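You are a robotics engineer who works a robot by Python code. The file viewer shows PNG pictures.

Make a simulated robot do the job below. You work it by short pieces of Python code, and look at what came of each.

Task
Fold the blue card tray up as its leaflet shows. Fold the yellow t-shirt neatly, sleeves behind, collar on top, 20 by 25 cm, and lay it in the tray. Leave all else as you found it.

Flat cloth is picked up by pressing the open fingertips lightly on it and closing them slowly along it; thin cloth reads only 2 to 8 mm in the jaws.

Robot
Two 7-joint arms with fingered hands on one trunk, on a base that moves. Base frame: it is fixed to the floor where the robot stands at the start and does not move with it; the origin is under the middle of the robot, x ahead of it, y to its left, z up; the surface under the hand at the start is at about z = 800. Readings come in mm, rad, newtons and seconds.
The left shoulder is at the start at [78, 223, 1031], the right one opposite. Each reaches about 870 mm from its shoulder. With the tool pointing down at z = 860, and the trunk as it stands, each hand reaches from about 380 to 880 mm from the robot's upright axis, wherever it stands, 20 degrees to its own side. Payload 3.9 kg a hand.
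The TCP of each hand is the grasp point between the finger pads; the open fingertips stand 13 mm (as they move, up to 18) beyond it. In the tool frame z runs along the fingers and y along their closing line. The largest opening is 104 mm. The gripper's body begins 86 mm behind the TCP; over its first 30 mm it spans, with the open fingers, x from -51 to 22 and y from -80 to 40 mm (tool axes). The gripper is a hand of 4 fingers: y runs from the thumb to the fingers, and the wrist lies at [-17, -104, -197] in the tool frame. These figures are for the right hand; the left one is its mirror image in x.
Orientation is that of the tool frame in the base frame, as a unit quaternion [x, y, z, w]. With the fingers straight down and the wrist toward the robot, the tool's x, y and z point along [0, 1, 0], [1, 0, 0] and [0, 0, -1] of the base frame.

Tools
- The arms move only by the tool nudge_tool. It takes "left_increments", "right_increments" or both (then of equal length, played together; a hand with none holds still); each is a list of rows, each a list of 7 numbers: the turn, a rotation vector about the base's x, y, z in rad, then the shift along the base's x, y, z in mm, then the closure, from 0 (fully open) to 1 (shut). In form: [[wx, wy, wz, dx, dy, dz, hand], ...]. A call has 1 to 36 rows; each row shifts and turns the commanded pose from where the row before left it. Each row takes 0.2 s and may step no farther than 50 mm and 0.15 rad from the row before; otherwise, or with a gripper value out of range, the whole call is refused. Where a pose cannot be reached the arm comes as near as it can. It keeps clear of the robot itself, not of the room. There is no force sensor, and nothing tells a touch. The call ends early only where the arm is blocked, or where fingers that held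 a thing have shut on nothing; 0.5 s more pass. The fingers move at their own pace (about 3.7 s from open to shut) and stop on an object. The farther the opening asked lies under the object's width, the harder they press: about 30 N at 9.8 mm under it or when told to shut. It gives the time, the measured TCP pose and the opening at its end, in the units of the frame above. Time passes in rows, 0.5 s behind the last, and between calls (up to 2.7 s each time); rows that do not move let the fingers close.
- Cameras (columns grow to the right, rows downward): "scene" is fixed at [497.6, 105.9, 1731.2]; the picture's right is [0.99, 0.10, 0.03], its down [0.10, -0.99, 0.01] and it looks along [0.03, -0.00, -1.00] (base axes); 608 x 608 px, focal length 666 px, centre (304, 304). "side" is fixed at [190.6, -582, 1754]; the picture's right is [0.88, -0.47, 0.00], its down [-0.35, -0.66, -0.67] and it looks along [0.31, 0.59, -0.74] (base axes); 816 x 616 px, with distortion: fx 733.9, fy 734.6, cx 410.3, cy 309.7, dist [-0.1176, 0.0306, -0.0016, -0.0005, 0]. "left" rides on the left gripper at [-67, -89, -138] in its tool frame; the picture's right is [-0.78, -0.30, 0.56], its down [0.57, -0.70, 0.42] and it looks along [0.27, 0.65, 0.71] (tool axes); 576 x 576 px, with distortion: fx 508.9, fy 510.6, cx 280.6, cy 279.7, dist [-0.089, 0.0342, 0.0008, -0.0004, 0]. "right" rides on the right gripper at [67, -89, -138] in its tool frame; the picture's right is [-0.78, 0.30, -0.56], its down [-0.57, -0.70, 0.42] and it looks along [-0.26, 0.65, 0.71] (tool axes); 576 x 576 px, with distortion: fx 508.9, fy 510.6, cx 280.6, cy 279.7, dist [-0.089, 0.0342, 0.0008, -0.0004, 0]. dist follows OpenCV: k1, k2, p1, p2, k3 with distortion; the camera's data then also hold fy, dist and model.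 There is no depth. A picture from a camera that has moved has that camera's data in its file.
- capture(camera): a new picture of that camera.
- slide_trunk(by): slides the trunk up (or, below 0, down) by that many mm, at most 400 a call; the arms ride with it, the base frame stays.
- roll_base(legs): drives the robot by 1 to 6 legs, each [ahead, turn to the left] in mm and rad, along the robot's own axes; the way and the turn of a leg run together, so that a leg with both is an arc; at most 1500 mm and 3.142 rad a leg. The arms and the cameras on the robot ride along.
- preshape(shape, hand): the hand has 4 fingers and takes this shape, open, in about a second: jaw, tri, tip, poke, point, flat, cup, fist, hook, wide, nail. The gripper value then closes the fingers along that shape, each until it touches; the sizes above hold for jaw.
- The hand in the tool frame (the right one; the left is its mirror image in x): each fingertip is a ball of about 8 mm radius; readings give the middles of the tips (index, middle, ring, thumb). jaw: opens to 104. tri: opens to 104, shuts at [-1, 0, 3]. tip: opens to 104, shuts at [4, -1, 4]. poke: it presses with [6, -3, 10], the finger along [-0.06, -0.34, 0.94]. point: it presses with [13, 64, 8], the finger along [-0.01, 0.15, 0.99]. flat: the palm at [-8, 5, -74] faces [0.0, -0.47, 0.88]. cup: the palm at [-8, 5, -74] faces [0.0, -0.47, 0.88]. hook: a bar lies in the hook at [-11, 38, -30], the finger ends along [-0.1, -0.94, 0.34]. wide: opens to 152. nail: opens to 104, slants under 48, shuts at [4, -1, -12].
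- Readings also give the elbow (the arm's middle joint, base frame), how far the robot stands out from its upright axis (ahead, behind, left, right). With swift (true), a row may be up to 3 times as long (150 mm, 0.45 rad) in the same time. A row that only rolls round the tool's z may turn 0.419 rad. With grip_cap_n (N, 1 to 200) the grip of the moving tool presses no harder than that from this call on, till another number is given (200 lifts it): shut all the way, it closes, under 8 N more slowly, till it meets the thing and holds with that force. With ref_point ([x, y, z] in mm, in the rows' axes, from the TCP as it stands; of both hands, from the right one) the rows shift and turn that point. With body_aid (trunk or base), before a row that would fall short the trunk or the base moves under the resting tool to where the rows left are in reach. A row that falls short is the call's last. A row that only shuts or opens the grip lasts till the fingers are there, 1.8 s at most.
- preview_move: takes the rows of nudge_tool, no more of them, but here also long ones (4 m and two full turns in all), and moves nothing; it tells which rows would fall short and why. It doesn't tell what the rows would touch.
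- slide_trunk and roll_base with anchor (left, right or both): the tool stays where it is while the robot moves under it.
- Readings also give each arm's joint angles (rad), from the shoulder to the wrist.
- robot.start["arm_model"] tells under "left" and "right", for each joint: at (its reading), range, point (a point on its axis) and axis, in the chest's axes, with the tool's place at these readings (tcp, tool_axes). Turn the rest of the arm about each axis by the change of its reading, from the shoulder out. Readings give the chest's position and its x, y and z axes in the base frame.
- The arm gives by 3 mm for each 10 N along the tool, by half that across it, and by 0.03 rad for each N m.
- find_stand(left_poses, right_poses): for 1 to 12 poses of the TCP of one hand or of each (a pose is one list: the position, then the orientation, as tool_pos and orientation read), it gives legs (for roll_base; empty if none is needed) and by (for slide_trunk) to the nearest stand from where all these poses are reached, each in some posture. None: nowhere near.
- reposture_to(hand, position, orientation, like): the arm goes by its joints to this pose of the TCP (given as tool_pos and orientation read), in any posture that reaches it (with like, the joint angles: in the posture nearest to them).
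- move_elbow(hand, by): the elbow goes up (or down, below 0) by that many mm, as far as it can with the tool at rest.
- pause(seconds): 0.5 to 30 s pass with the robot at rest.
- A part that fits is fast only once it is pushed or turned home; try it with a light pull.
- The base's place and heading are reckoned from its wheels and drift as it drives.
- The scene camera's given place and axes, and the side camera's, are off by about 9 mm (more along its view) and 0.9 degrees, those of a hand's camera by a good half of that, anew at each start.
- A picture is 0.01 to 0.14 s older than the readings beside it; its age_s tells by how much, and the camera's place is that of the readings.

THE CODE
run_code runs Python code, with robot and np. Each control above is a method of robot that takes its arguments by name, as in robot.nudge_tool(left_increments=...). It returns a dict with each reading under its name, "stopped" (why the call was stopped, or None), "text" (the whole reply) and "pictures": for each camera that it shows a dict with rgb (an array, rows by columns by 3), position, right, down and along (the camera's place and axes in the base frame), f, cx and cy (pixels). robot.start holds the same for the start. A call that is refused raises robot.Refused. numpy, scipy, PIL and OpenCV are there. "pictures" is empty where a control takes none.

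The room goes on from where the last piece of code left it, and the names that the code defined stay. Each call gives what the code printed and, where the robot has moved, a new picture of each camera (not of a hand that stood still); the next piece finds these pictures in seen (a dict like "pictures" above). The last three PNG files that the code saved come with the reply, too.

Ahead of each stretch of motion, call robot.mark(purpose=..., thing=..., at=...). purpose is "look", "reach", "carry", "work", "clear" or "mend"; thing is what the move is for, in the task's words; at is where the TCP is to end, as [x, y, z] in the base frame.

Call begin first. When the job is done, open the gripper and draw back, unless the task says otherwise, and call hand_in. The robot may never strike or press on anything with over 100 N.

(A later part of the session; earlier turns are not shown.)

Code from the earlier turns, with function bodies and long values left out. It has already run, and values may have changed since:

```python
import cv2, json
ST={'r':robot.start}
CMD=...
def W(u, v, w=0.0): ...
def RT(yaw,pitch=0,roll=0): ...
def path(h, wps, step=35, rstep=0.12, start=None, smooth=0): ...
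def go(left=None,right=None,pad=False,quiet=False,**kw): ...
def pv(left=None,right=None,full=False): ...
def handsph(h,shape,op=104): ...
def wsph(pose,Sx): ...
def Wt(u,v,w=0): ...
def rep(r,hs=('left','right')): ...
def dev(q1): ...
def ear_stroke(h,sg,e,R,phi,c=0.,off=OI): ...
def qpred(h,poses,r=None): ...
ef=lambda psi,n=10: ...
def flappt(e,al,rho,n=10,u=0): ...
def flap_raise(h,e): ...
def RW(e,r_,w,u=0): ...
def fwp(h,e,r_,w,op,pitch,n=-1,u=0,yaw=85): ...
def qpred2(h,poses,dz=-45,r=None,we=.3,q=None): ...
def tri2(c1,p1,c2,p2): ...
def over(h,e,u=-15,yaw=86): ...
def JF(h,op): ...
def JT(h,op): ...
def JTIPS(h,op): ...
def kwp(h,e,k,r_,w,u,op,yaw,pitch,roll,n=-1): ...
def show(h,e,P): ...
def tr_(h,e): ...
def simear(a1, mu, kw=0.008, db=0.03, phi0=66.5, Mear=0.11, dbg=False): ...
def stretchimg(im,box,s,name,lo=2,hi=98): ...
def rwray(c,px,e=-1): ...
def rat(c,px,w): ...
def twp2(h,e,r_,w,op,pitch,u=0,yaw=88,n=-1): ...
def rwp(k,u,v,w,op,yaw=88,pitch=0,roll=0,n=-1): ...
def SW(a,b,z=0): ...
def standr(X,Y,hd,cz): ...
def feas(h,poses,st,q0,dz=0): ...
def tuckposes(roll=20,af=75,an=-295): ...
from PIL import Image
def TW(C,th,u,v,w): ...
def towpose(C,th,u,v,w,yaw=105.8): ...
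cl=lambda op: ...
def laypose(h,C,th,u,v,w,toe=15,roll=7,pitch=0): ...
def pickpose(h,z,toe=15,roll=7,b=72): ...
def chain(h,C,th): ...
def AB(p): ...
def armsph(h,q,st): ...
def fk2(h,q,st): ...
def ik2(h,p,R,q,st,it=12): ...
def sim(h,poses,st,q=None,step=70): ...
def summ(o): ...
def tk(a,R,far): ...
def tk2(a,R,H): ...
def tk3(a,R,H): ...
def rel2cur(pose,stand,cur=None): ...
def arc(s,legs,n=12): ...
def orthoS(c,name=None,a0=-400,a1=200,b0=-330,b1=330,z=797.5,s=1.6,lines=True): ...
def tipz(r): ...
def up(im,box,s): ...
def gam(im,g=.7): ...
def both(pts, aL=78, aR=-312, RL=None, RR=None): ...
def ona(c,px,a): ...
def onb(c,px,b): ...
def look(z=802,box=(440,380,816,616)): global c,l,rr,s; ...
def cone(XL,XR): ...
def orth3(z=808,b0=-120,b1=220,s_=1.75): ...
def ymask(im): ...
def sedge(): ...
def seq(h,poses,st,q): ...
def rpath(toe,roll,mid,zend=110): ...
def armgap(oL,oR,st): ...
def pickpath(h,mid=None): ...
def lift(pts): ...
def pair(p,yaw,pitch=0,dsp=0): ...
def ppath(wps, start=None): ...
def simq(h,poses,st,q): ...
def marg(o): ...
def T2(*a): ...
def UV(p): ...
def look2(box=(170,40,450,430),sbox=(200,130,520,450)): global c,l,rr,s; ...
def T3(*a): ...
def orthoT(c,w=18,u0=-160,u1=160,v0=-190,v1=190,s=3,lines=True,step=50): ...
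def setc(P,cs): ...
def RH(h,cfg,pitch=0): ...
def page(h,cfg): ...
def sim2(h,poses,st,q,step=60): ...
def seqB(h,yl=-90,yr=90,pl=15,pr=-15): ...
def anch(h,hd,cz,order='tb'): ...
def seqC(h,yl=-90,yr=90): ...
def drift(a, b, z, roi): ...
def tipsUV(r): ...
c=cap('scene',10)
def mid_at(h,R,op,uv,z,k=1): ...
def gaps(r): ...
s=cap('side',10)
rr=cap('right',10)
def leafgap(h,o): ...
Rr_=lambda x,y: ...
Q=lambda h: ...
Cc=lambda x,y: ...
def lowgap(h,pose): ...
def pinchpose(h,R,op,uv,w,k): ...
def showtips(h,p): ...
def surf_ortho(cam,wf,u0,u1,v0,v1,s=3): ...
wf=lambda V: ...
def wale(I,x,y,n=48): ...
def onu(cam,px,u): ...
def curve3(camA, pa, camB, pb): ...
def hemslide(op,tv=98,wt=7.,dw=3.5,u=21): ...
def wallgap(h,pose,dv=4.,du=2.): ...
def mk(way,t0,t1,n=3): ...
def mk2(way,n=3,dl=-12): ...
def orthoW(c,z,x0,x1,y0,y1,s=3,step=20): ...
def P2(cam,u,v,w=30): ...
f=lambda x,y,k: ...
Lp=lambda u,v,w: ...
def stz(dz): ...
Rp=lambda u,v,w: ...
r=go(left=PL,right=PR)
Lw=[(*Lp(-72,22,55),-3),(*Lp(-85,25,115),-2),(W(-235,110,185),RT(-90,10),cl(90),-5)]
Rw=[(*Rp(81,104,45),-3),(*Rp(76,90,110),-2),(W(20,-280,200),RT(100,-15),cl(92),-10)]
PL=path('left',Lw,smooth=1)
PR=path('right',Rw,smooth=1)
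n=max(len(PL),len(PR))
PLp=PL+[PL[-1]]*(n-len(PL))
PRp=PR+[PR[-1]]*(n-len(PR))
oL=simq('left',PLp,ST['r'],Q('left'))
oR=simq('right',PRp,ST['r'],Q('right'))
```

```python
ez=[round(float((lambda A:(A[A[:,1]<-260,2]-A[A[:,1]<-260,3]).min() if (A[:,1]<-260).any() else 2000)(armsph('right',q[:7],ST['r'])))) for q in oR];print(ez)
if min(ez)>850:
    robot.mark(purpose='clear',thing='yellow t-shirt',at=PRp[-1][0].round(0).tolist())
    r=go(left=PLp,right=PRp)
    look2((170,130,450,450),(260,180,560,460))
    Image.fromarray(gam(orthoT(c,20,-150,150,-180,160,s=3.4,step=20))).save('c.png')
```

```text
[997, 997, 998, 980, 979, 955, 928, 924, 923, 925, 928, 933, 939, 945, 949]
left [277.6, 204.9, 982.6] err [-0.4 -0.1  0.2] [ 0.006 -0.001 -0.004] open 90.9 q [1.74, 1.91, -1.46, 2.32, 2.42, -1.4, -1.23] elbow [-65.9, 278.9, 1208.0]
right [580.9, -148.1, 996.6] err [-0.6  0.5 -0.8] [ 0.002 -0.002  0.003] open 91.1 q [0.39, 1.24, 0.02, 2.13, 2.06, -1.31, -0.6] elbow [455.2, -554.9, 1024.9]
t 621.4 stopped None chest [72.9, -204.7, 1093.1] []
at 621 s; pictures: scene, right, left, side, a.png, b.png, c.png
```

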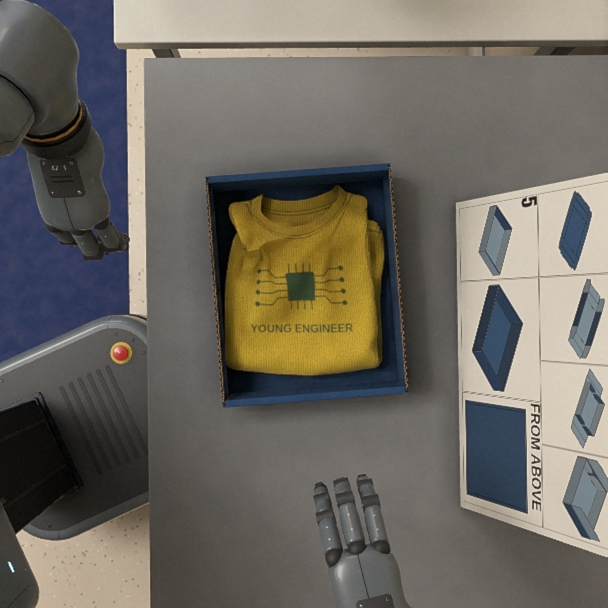

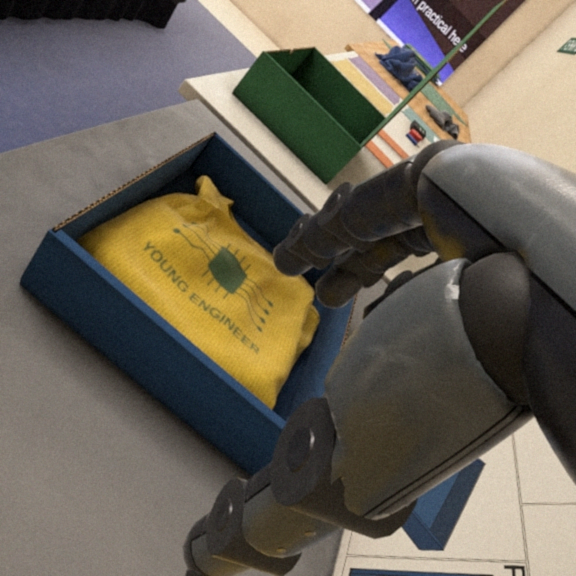

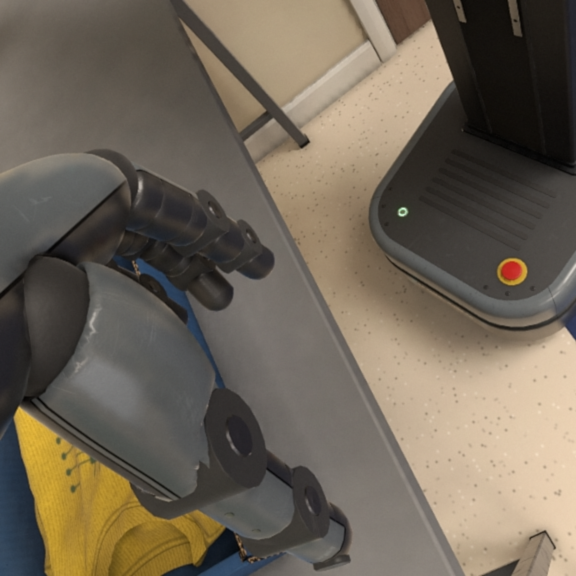

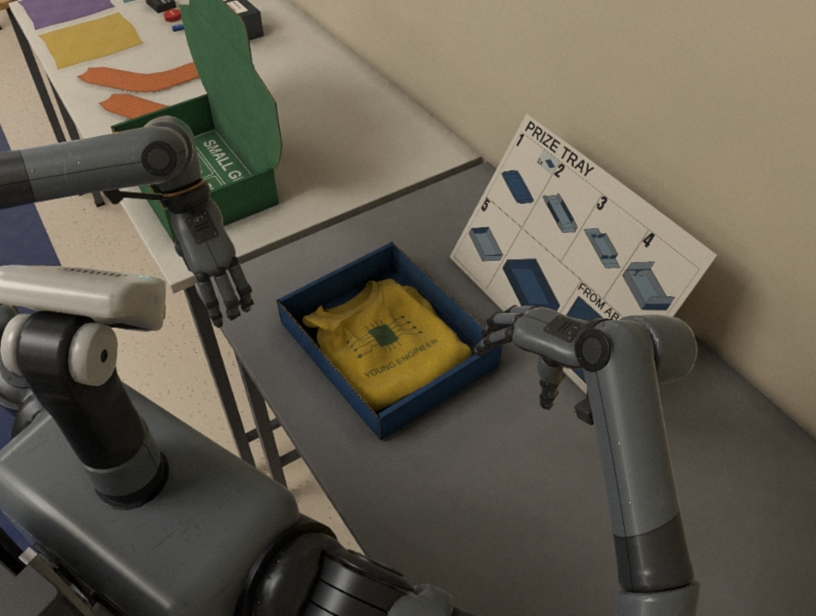

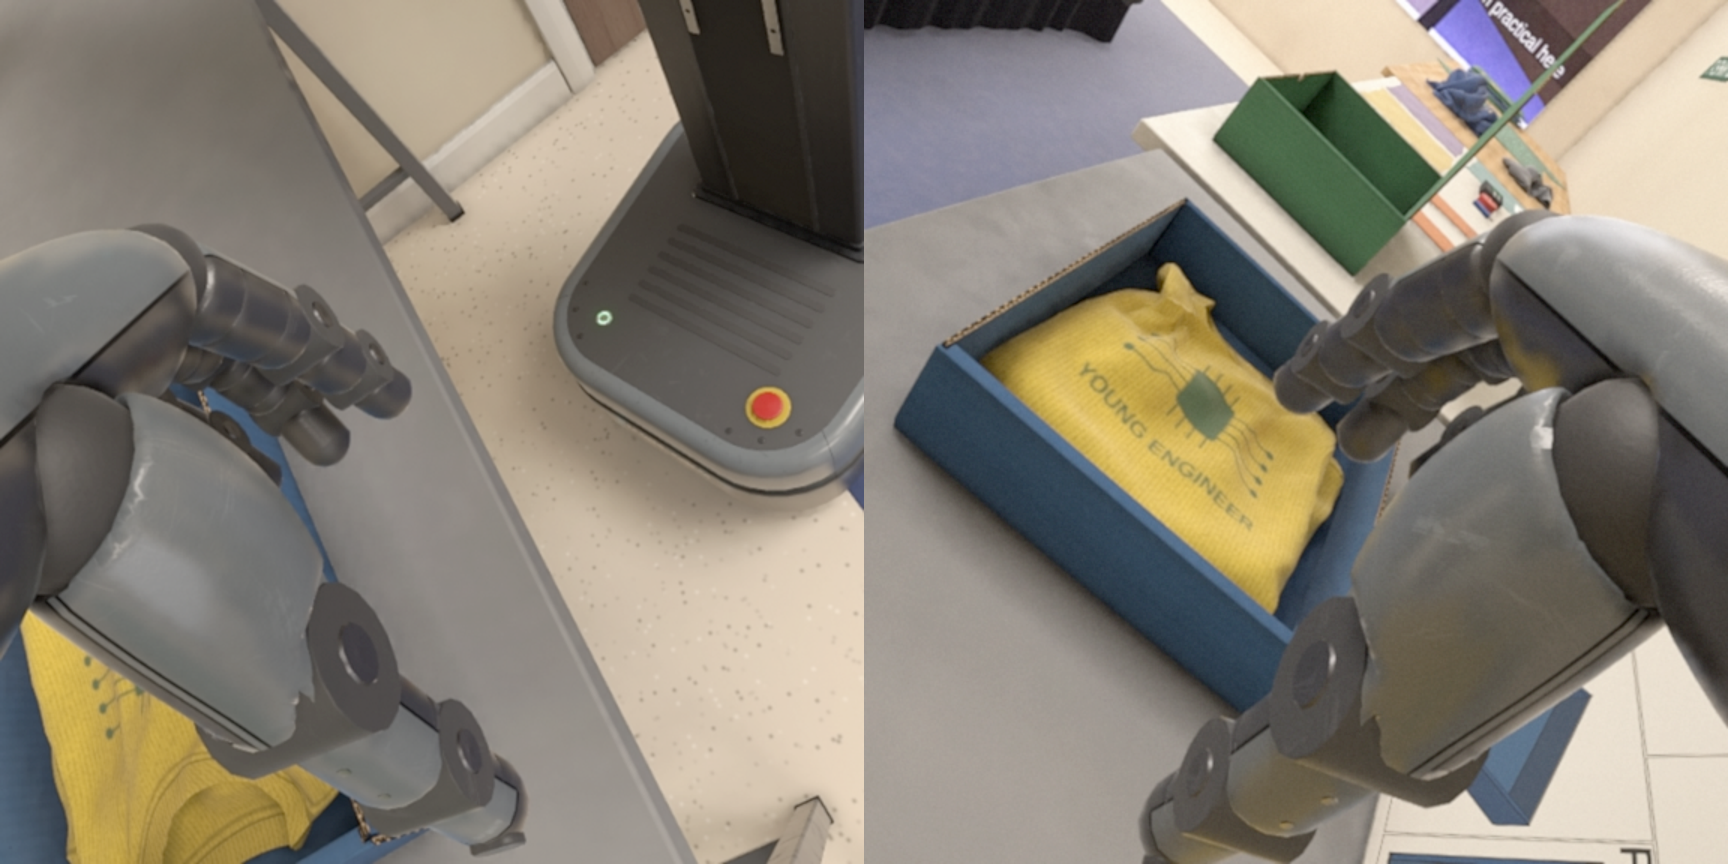

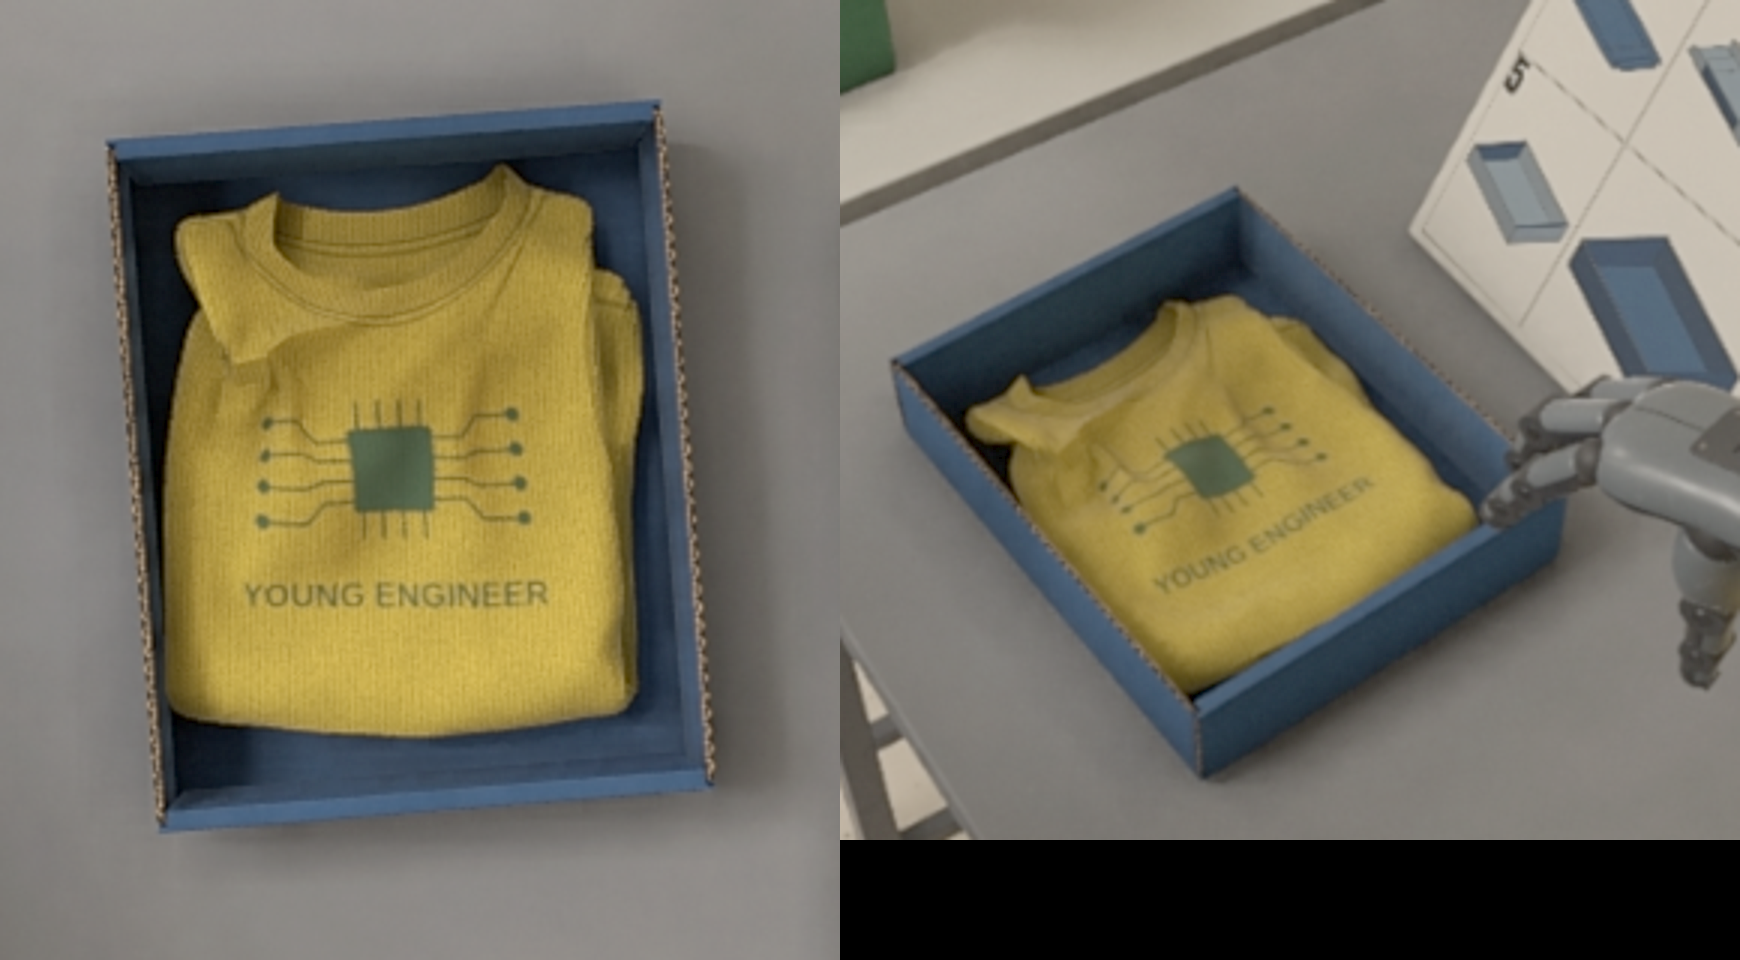

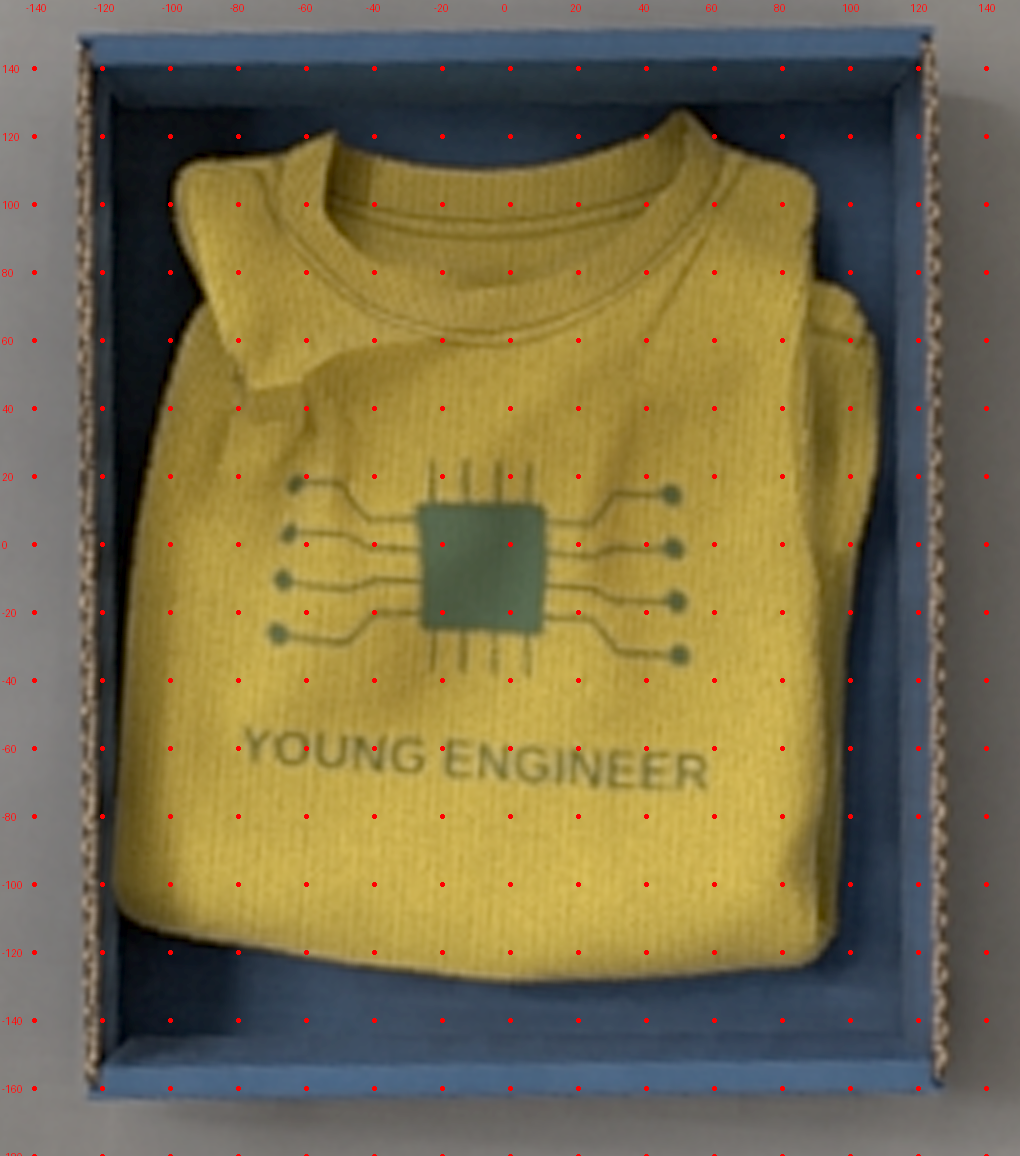

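```python
def measure(c,save=True):
    S=3
    for w in (10,20):
        O=orthoT(c,w,-150,150,-180,160,s=S,lines=False).astype(float)
        m=((O[...,0]+O[...,1])/2-O[...,2]>0.42*(O[...,0]+O[...,1])/2)&(O[...,0]>28)
        m=cv2.morphologyEx(m.astype(np.uint8),cv2.MORPH_OPEN,np.ones((9,9),np.uint8))
        cs,_=cv2.findContours(m,cv2.RETR_EXTERNAL,cv2.CHAIN_APPROX_NONE);cn=max(cs,key=cv2.contourArea)
        rc=cv2.minAreaRect(cn);A=cv2.contourArea(cn)/S/S;x,y,bw,bh=cv2.boundingRect(cn)
        print(w,'rect',np.round(np.array(rc[1])/S,1),round(rc[2],1),'fill',round(A/(rc[1][0]*rc[1][1]/S/S),3),'bbox',round(bw/S),round(bh/S))
    I=gam(O.astype(np.uint8)).copy();cv2.drawContours(I,[cn],-1,(255,0,0),1);cv2.drawContours(I,[cv2.boxPoints(rc).astype(int)],-1,(0,255,0),1)
    if save: Image.fromarray(I).save('a.png')
    M=np.zeros_like(m);cv2.drawContours(M,[cn],-1,1,-1)
    print('widths',[(v,round(M[int((160-v)*S)].sum()/S)) for v in range(-100,101,25)])
measure(c)
Image.fromarray(gam(up(rr['rgb'],(10,120,370,480),3.4),.8)).save('b.png')
Image.fromarray(np.hstack([gam(orthoT(k_,30,-130,120,-140,140,s=2.6,step=20),g) for k_,g in ((c,.8),(s,.6),(rr,.8))])).save('c.png')
```

```text
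10 rect [218.5 262.4] 5.4 fill 0.874 bbox 228 258
20 rect [216.2 259.3] 5.3 fill 0.875 bbox 225 255
widths [(-100, 212), (-75, 212), (-50, 212), (-25, 212), (0, 213), (25, 215), (50, 209), (75, 190), (100, 189)]
at 621 s; pictures: a.png, b.png, c.png
```

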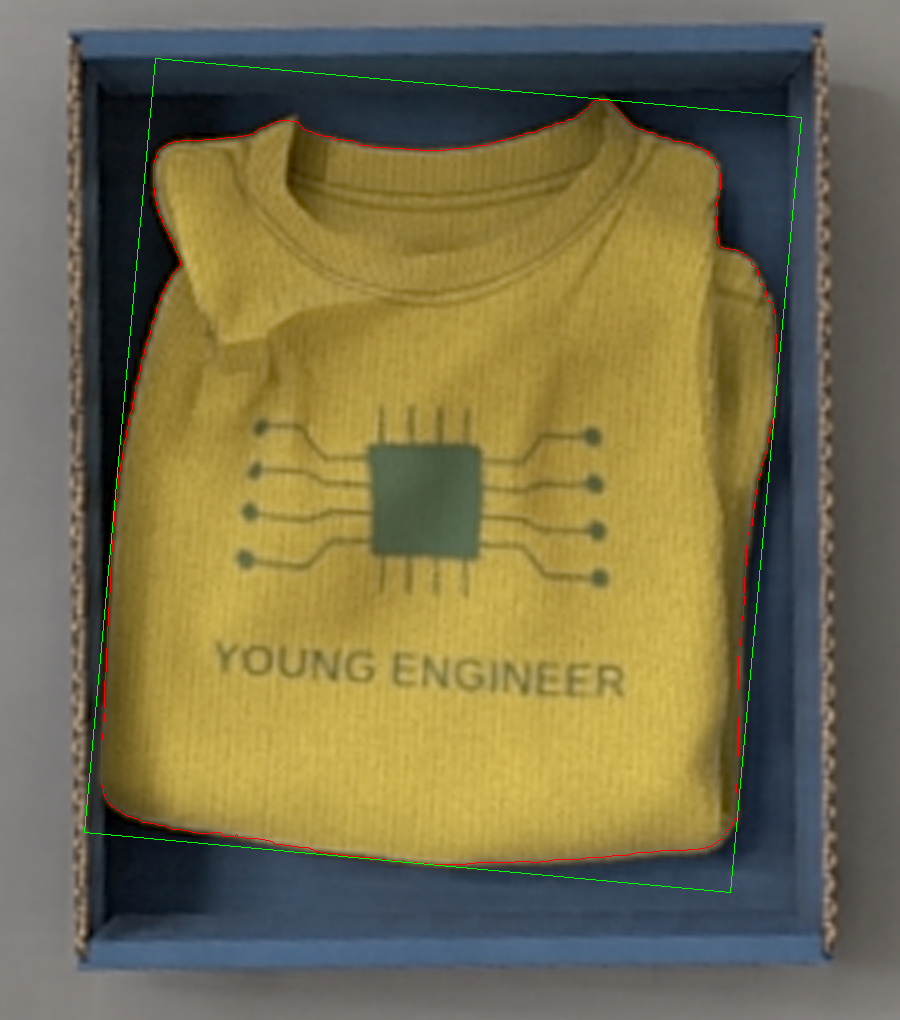

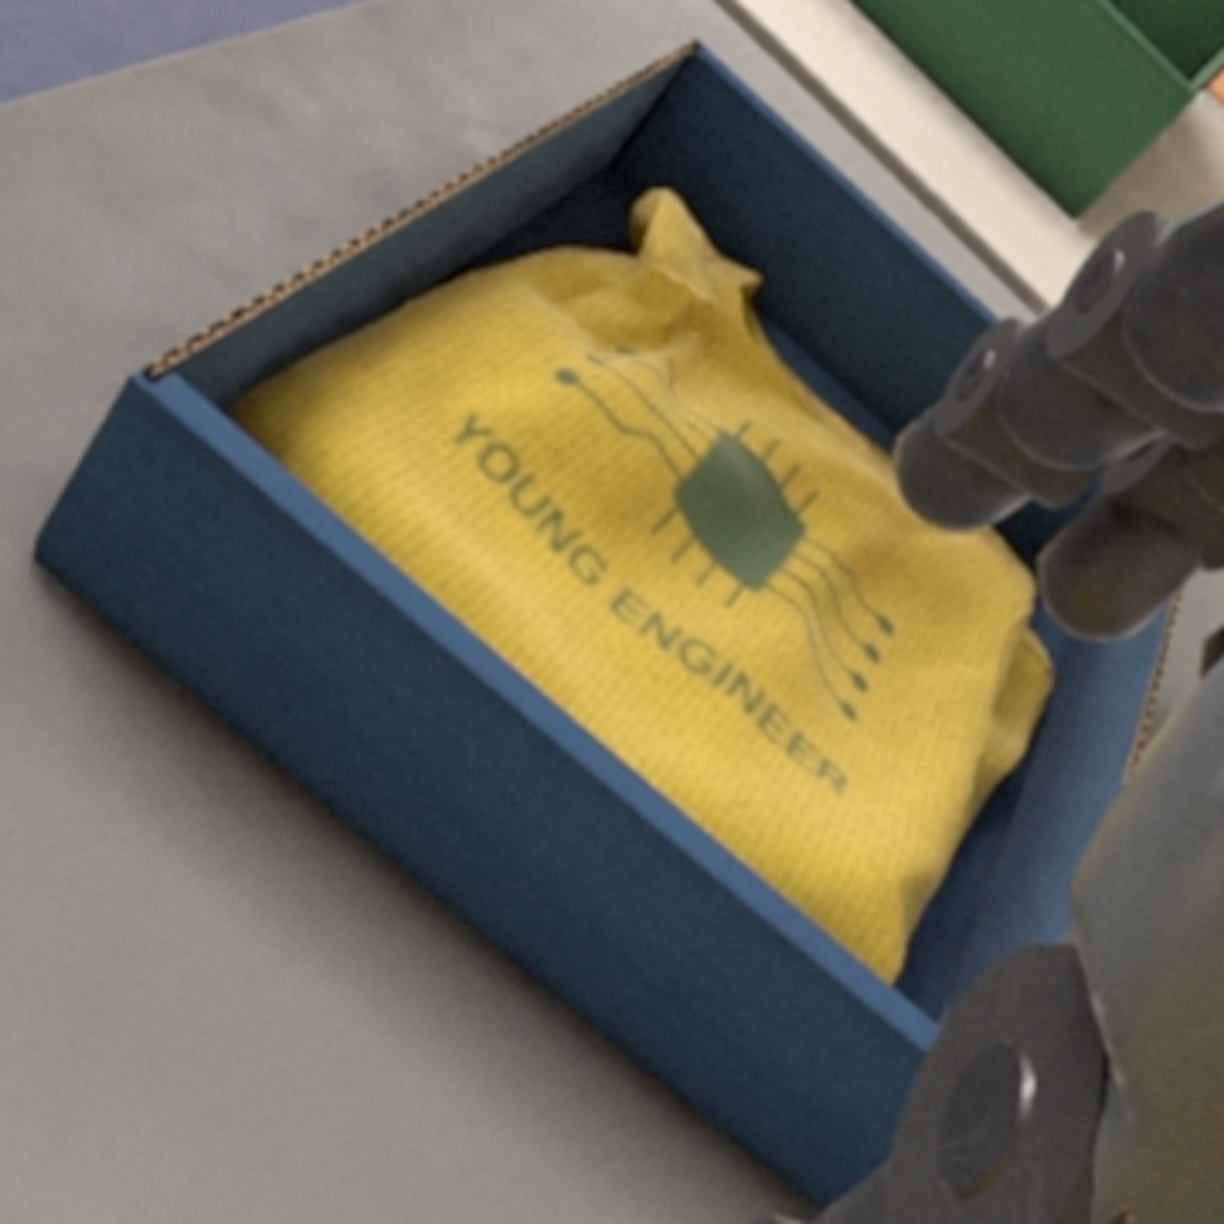

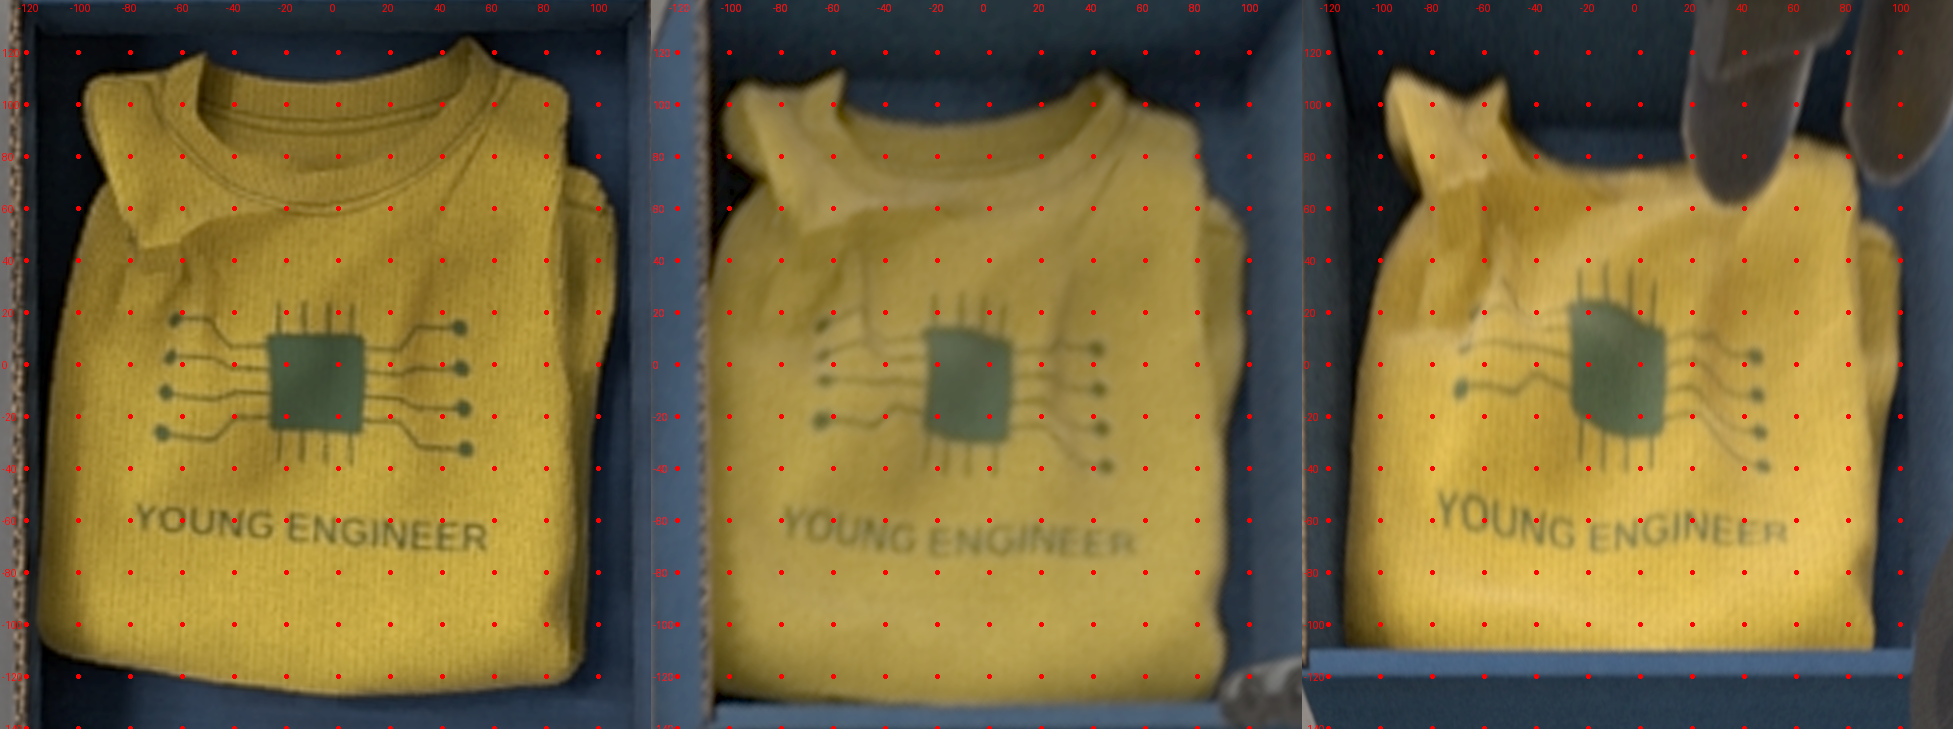

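```python
for yw,p,ro in ((0,28,0),(0,28,5),(0,28,-5),(-8,28,5),(-8,28,-5)):
    R_=RT(yw,p,ro);P_=pinchpose('left',R_,70,(107,27),15,'fing');print(yw,p,ro,wallgap('left',P_),end=' ');showtips('left',P_)
LS=RT(0,28,0);Lp=lambda u,v,w:pinchpose('left',LS,70,(u,v),w,'fing')
PL=path('left',[(W(-60,70,175),RT(-40,20),cl(78),-8),(*Lp(100,27,75),-6),(*Lp(107,27,15),-3)],smooth=1,rstep=.14)
oL=simq('left',PL,ST['r'],Q('left'));print(len(PL));print(oL[::2].round(2));print(armgap(oL,[Q('right')]*len(oL),ST['r']),leafgap('left',oL))
t=pv(left=PL)
```

```text
0 28 0 [67, 146, 140, -10] [[106.5, 17.2, 14.5], [107.5, 36.8, 15.5], [111.4, 59.2, 17.8], [33.6, 26.2, 56.5]]
0 28 5 [70, 141, 140, -10] [[106.1, 17.3, 13.7], [107.9, 36.7, 16.3], [112.7, 58.7, 20.2], [33.6, 26.0, 56.4]]
0 28 -5 [63, 148, 140, -10] [[106.9, 17.2, 15.3], [107.1, 36.8, 14.7], [110.0, 59.5, 15.3], [33.7, 26.4, 56.5]]
-8 28 5 [70, 138, 141, -10] [[104.7, 17.5, 13.7], [109.3, 36.5, 16.3], [117.0, 57.6, 20.2], [34.2, 36.2, 56.4]]
-8 28 -5 [66, 147, 141, -10] [[105.5, 17.3, 15.3], [108.5, 36.7, 14.7], [114.5, 58.7, 15.3], [34.3, 36.6, 56.5]]
17
[[ 1.74  1.84 -1.47  2.28  2.37 -1.35 -1.09  0.  ]
 [ 1.74  1.71 -1.48  2.23  2.26 -1.25 -0.81  0.  ]
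 [ 1.76  1.57 -1.51  2.15  2.13 -1.19 -0.52  0.  ]
 [ 1.79  1.42 -1.55  2.05  2.01 -1.16 -0.24  0.  ]
 [ 1.8   1.25 -1.61  1.93  1.91 -1.14  0.03  0.  ]
 [ 1.79  1.07 -1.66  1.76  1.86 -1.13  0.28  0.  ]
 [ 1.78  0.87 -1.7   1.55  1.84 -1.15  0.49  0.  ]
 [ 1.74  0.75 -1.72  1.41  1.82 -1.14  0.58  0.  ]
 [ 1.68  0.7  -1.75  1.37  1.79 -1.08  0.58  0.  ]]
[299, 299, 299, 296, 282, 270, 260, 253, 247, 241, 227, 206, 186, 173, 170, 168, 167] [417, 394, 371, 349, 327, 306, 287, 266, 243, 219, 195, 172, 150, 129, 113, 101, 89]
every row is in reach
left fingertips at the last pose, as now bent (base frame): [[639.0, 156.0, 808.0], [635.0, 179.0, 808.0], [634.0, 202.0, 810.0], [544.0, 156.0, 859.0]]
at 621 s; pictures: scene, side
```

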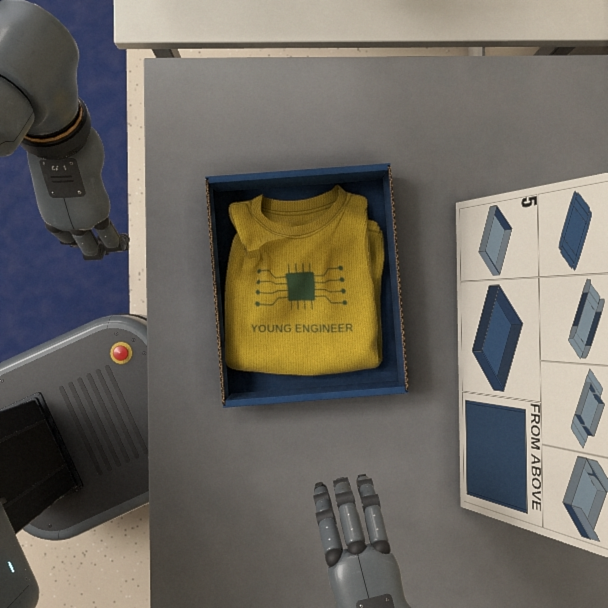

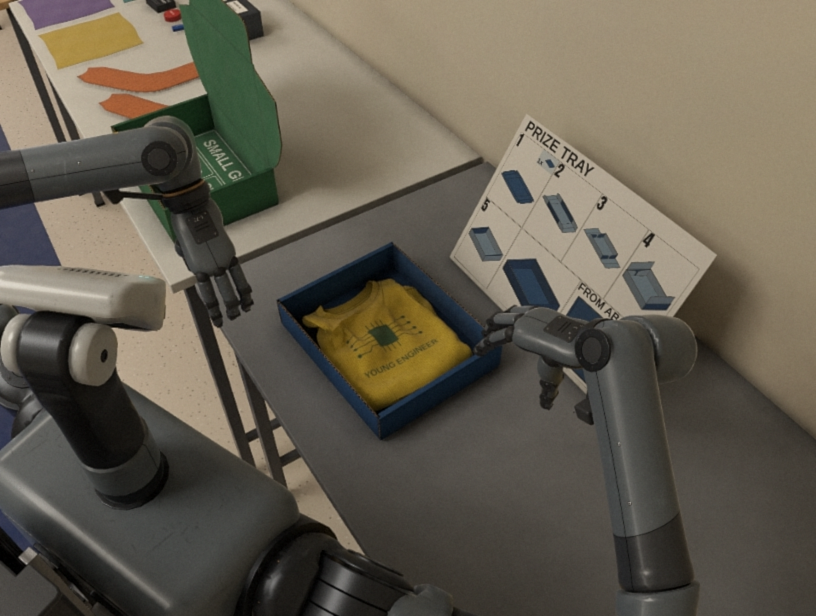

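```python
for yw,p,ro,op in ((95,-42,0,82),(95,-42,10,82),(95,-42,-10,82),(80,-42,0,82),(80,-42,10,82),(70,-42,0,82),(60,-42,0,82)):
    R_=RT(yw,p,ro);P_=pinchpose('right',R_,op,(104,44),15,'thumb')
    PR=path('right',[(*pinchpose('right',R_,op,(100,44),90,'thumb'),40),(*P_,-3)],rstep=.14);o=simq('right',PR,ST['r'],Q('right'))
    A,ra=wsph(P_,handsph('right','jaw',op));U=UV(A)
    print(yw,p,ro,wallgap('right',P_),o[-1].round(2),'minq6',np.abs(o[:,5]).min().round(2),'leaf',min(leafgap('right',o)),'cam',U[-2].round(0),'wrist',U[-3].round(0),end=' ');showtips('right',P_)
```

```text
95 -42 0 [19, 11, 147, 0] [ 0.86  0.27 -0.52  1.16  1.74 -0.8  -1.08  0.  ] minq6 0.78 leaf 67 cam [ 49. -91.  93.] wrist [ 136. -129.  126.] [[88.6, 116.2, 77.1], [108.2, 117.4, 78.5], [130.6, 118.5, 82.8], [104.0, 44.0, 15.0]]
95 -42 10 [13, 22, 175, -9] [ 1.    0.2  -0.43  0.85  1.88 -1.02 -1.19  0.  ] minq6 0.98 leaf 36 cam [ 75. -95. 100.] wrist [ 170. -122.  121.] [[88.4, 115.1, 78.3], [107.7, 118.5, 77.1], [130.2, 122.3, 78.5], [104.0, 44.0, 15.0]]
95 -42 -10 [19, 10, 121, 6] [ 0.78  0.34 -0.63  1.37  1.55 -0.57 -0.94  0.  ] minq6 0.57 leaf 96 cam [ 24. -84.  83.] wrist [ 101. -132.  126.] [[89.2, 117.3, 76.0], [108.4, 116.1, 79.8], [130.0, 114.6, 87.1], [104.0, 44.0, 15.0]]
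80 -42 0 [19, 10, 115, 6] [ 0.77  0.37 -0.72  1.41  1.32 -0.42 -0.54  0.  ] minq6 0.42 leaf 86 cam [ 16. -72.  93.] wrist [  90. -131.  126.] [[107.9, 117.7, 77.1], [127.1, 113.8, 78.5], [149.0, 109.1, 82.8], [104.0, 44.0, 15.0]]
80 -42 10 [21, 5, 141, -2] [ 0.82  0.3  -0.56  1.24  1.65 -0.65 -0.83  0.  ] minq6 0.64 leaf 74 cam [ 40. -83. 100.] wrist [ 125. -133.  121.] [[107.3, 116.7, 78.3], [126.9, 115.0, 77.1], [149.6, 112.9, 78.5], [104.0, 44.0, 15.0]]
70 -42 0 [20, 11, 97, 7] [ 0.67  0.29 -0.71  1.46  0.71 -0.37 -0.04  0.  ] minq6 0.37 leaf 78 cam [ -3. -55.  93.] wrist [  60. -126.  126.] [[120.6, 115.9, 77.1], [138.8, 108.7, 78.5], [159.6, 100.3, 82.8], [104.0, 44.0, 15.0]]
60 -42 0 [23, 14, 82, 7] [ 0.57  0.14 -0.63  1.44  0.21 -0.41  0.25  0.  ] minq6 0.41 leaf 71 cam [-19. -35.  93.] wrist [  31. -116.  126.] [[132.8, 112.0, 77.1], [149.5, 101.7, 78.5], [168.5, 89.8, 82.8], [104.0, 44.0, 15.0]]
at 621 s; pictures: none, as the robot has not moved
```

```python
RS=RT(92,-37,-7);Rp=lambda u,v,w:pinchpose('right',RS,96,(u,v),w,'thumb')
PR=path('right',[(*Rp(70,-90,150),-6),(*Rp(97,30,95),-4),(*Rp(103,43,60),-2),(*Rp(104,44,36),-2)],smooth=1)
o=simq('right',PR+[Rp(104,44,13),Rp(92,44,13)],ST['r'],Q('right'));print(o[::3].round(2),min(leafgap('right',o)))
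g=[wallgap('right',p) for p in PR+[Rp(104,44,13),Rp(92,44,13)]];print(g[-6:],min(min(x) for x in g[:-2]))
t=pv(right=PR+[Rp(104,44,13),Rp(92,44,13)])
if 'every row is in reach' in t['text'] and min(min(x) for x in g)>=4 and np.abs(o[:,5]).min()>.3:
    robot.mark(purpose='mend',thing='yellow t-shirt',at=Rp(92,44,13)[0].round(0).tolist())
    r=go(right=PR);tipsUV(r)
    look2((170,130,450,450),(260,180,560,460))
    Image.fromarray(gam(orthoT(rr,15,-20,140,-30,140,s=5,step=10),.6)).save('c.png')
```

```text
[[ 0.46  1.18 -0.08  2.13  1.97 -1.22 -0.55  0.  ]
 [ 0.62  0.95 -0.35  2.07  1.65 -0.93 -0.43  0.  ]
 [ 0.75  0.69 -0.56  1.88  1.37 -0.72 -0.37  0.  ]
 [ 0.88  0.47 -0.68  1.55  1.33 -0.64 -0.48  0.  ]
 [ 0.89  0.38 -0.71  1.4   1.4  -0.59 -0.63  0.  ]
 [ 0.83  0.36 -0.73  1.4   1.39 -0.55 -0.68  0.  ]] 99
[[73, 92, 149, 16], [57, 77, 142, 8], [43, 64, 137, 7], [31, 53, 132, 6], [9, 30, 125, 6], [9, 30, 113, 12]] 6
every row is in reach
right fingertips at the last pose, as now bent (base frame): [[585.0, 268.0, 872.0], [607.0, 270.0, 875.0], [630.0, 270.0, 879.0], [611.0, 182.0, 809.0]]
right [614.4, 224.2, 866.6] err [-1.1 -1.2 -1.9] [-0.003 -0.003 -0.001] open 94.0 q [0.87, 0.38, -0.72, 1.39, 1.41, -0.57, -0.66] elbow [487.1, -293.1, 940.1]
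t 624.7 stopped None chest [72.9, -204.7, 1093.1] []
left tips u,v,z [[-247.1, 58.6, 969.0], [-223.9, 59.4, 969.9], [-201.3, 57.4, 972.6], [-235.5, 163.9, 989.4]]
right tips u,v,z [[87.9, 132.9, 894.8], [111.0, 131.2, 897.7], [133.2, 128.7, 902.2], [102.5, 41.6, 831.4]]
at 625 s; pictures: scene, right, side, a.png, b.png, c.png
```

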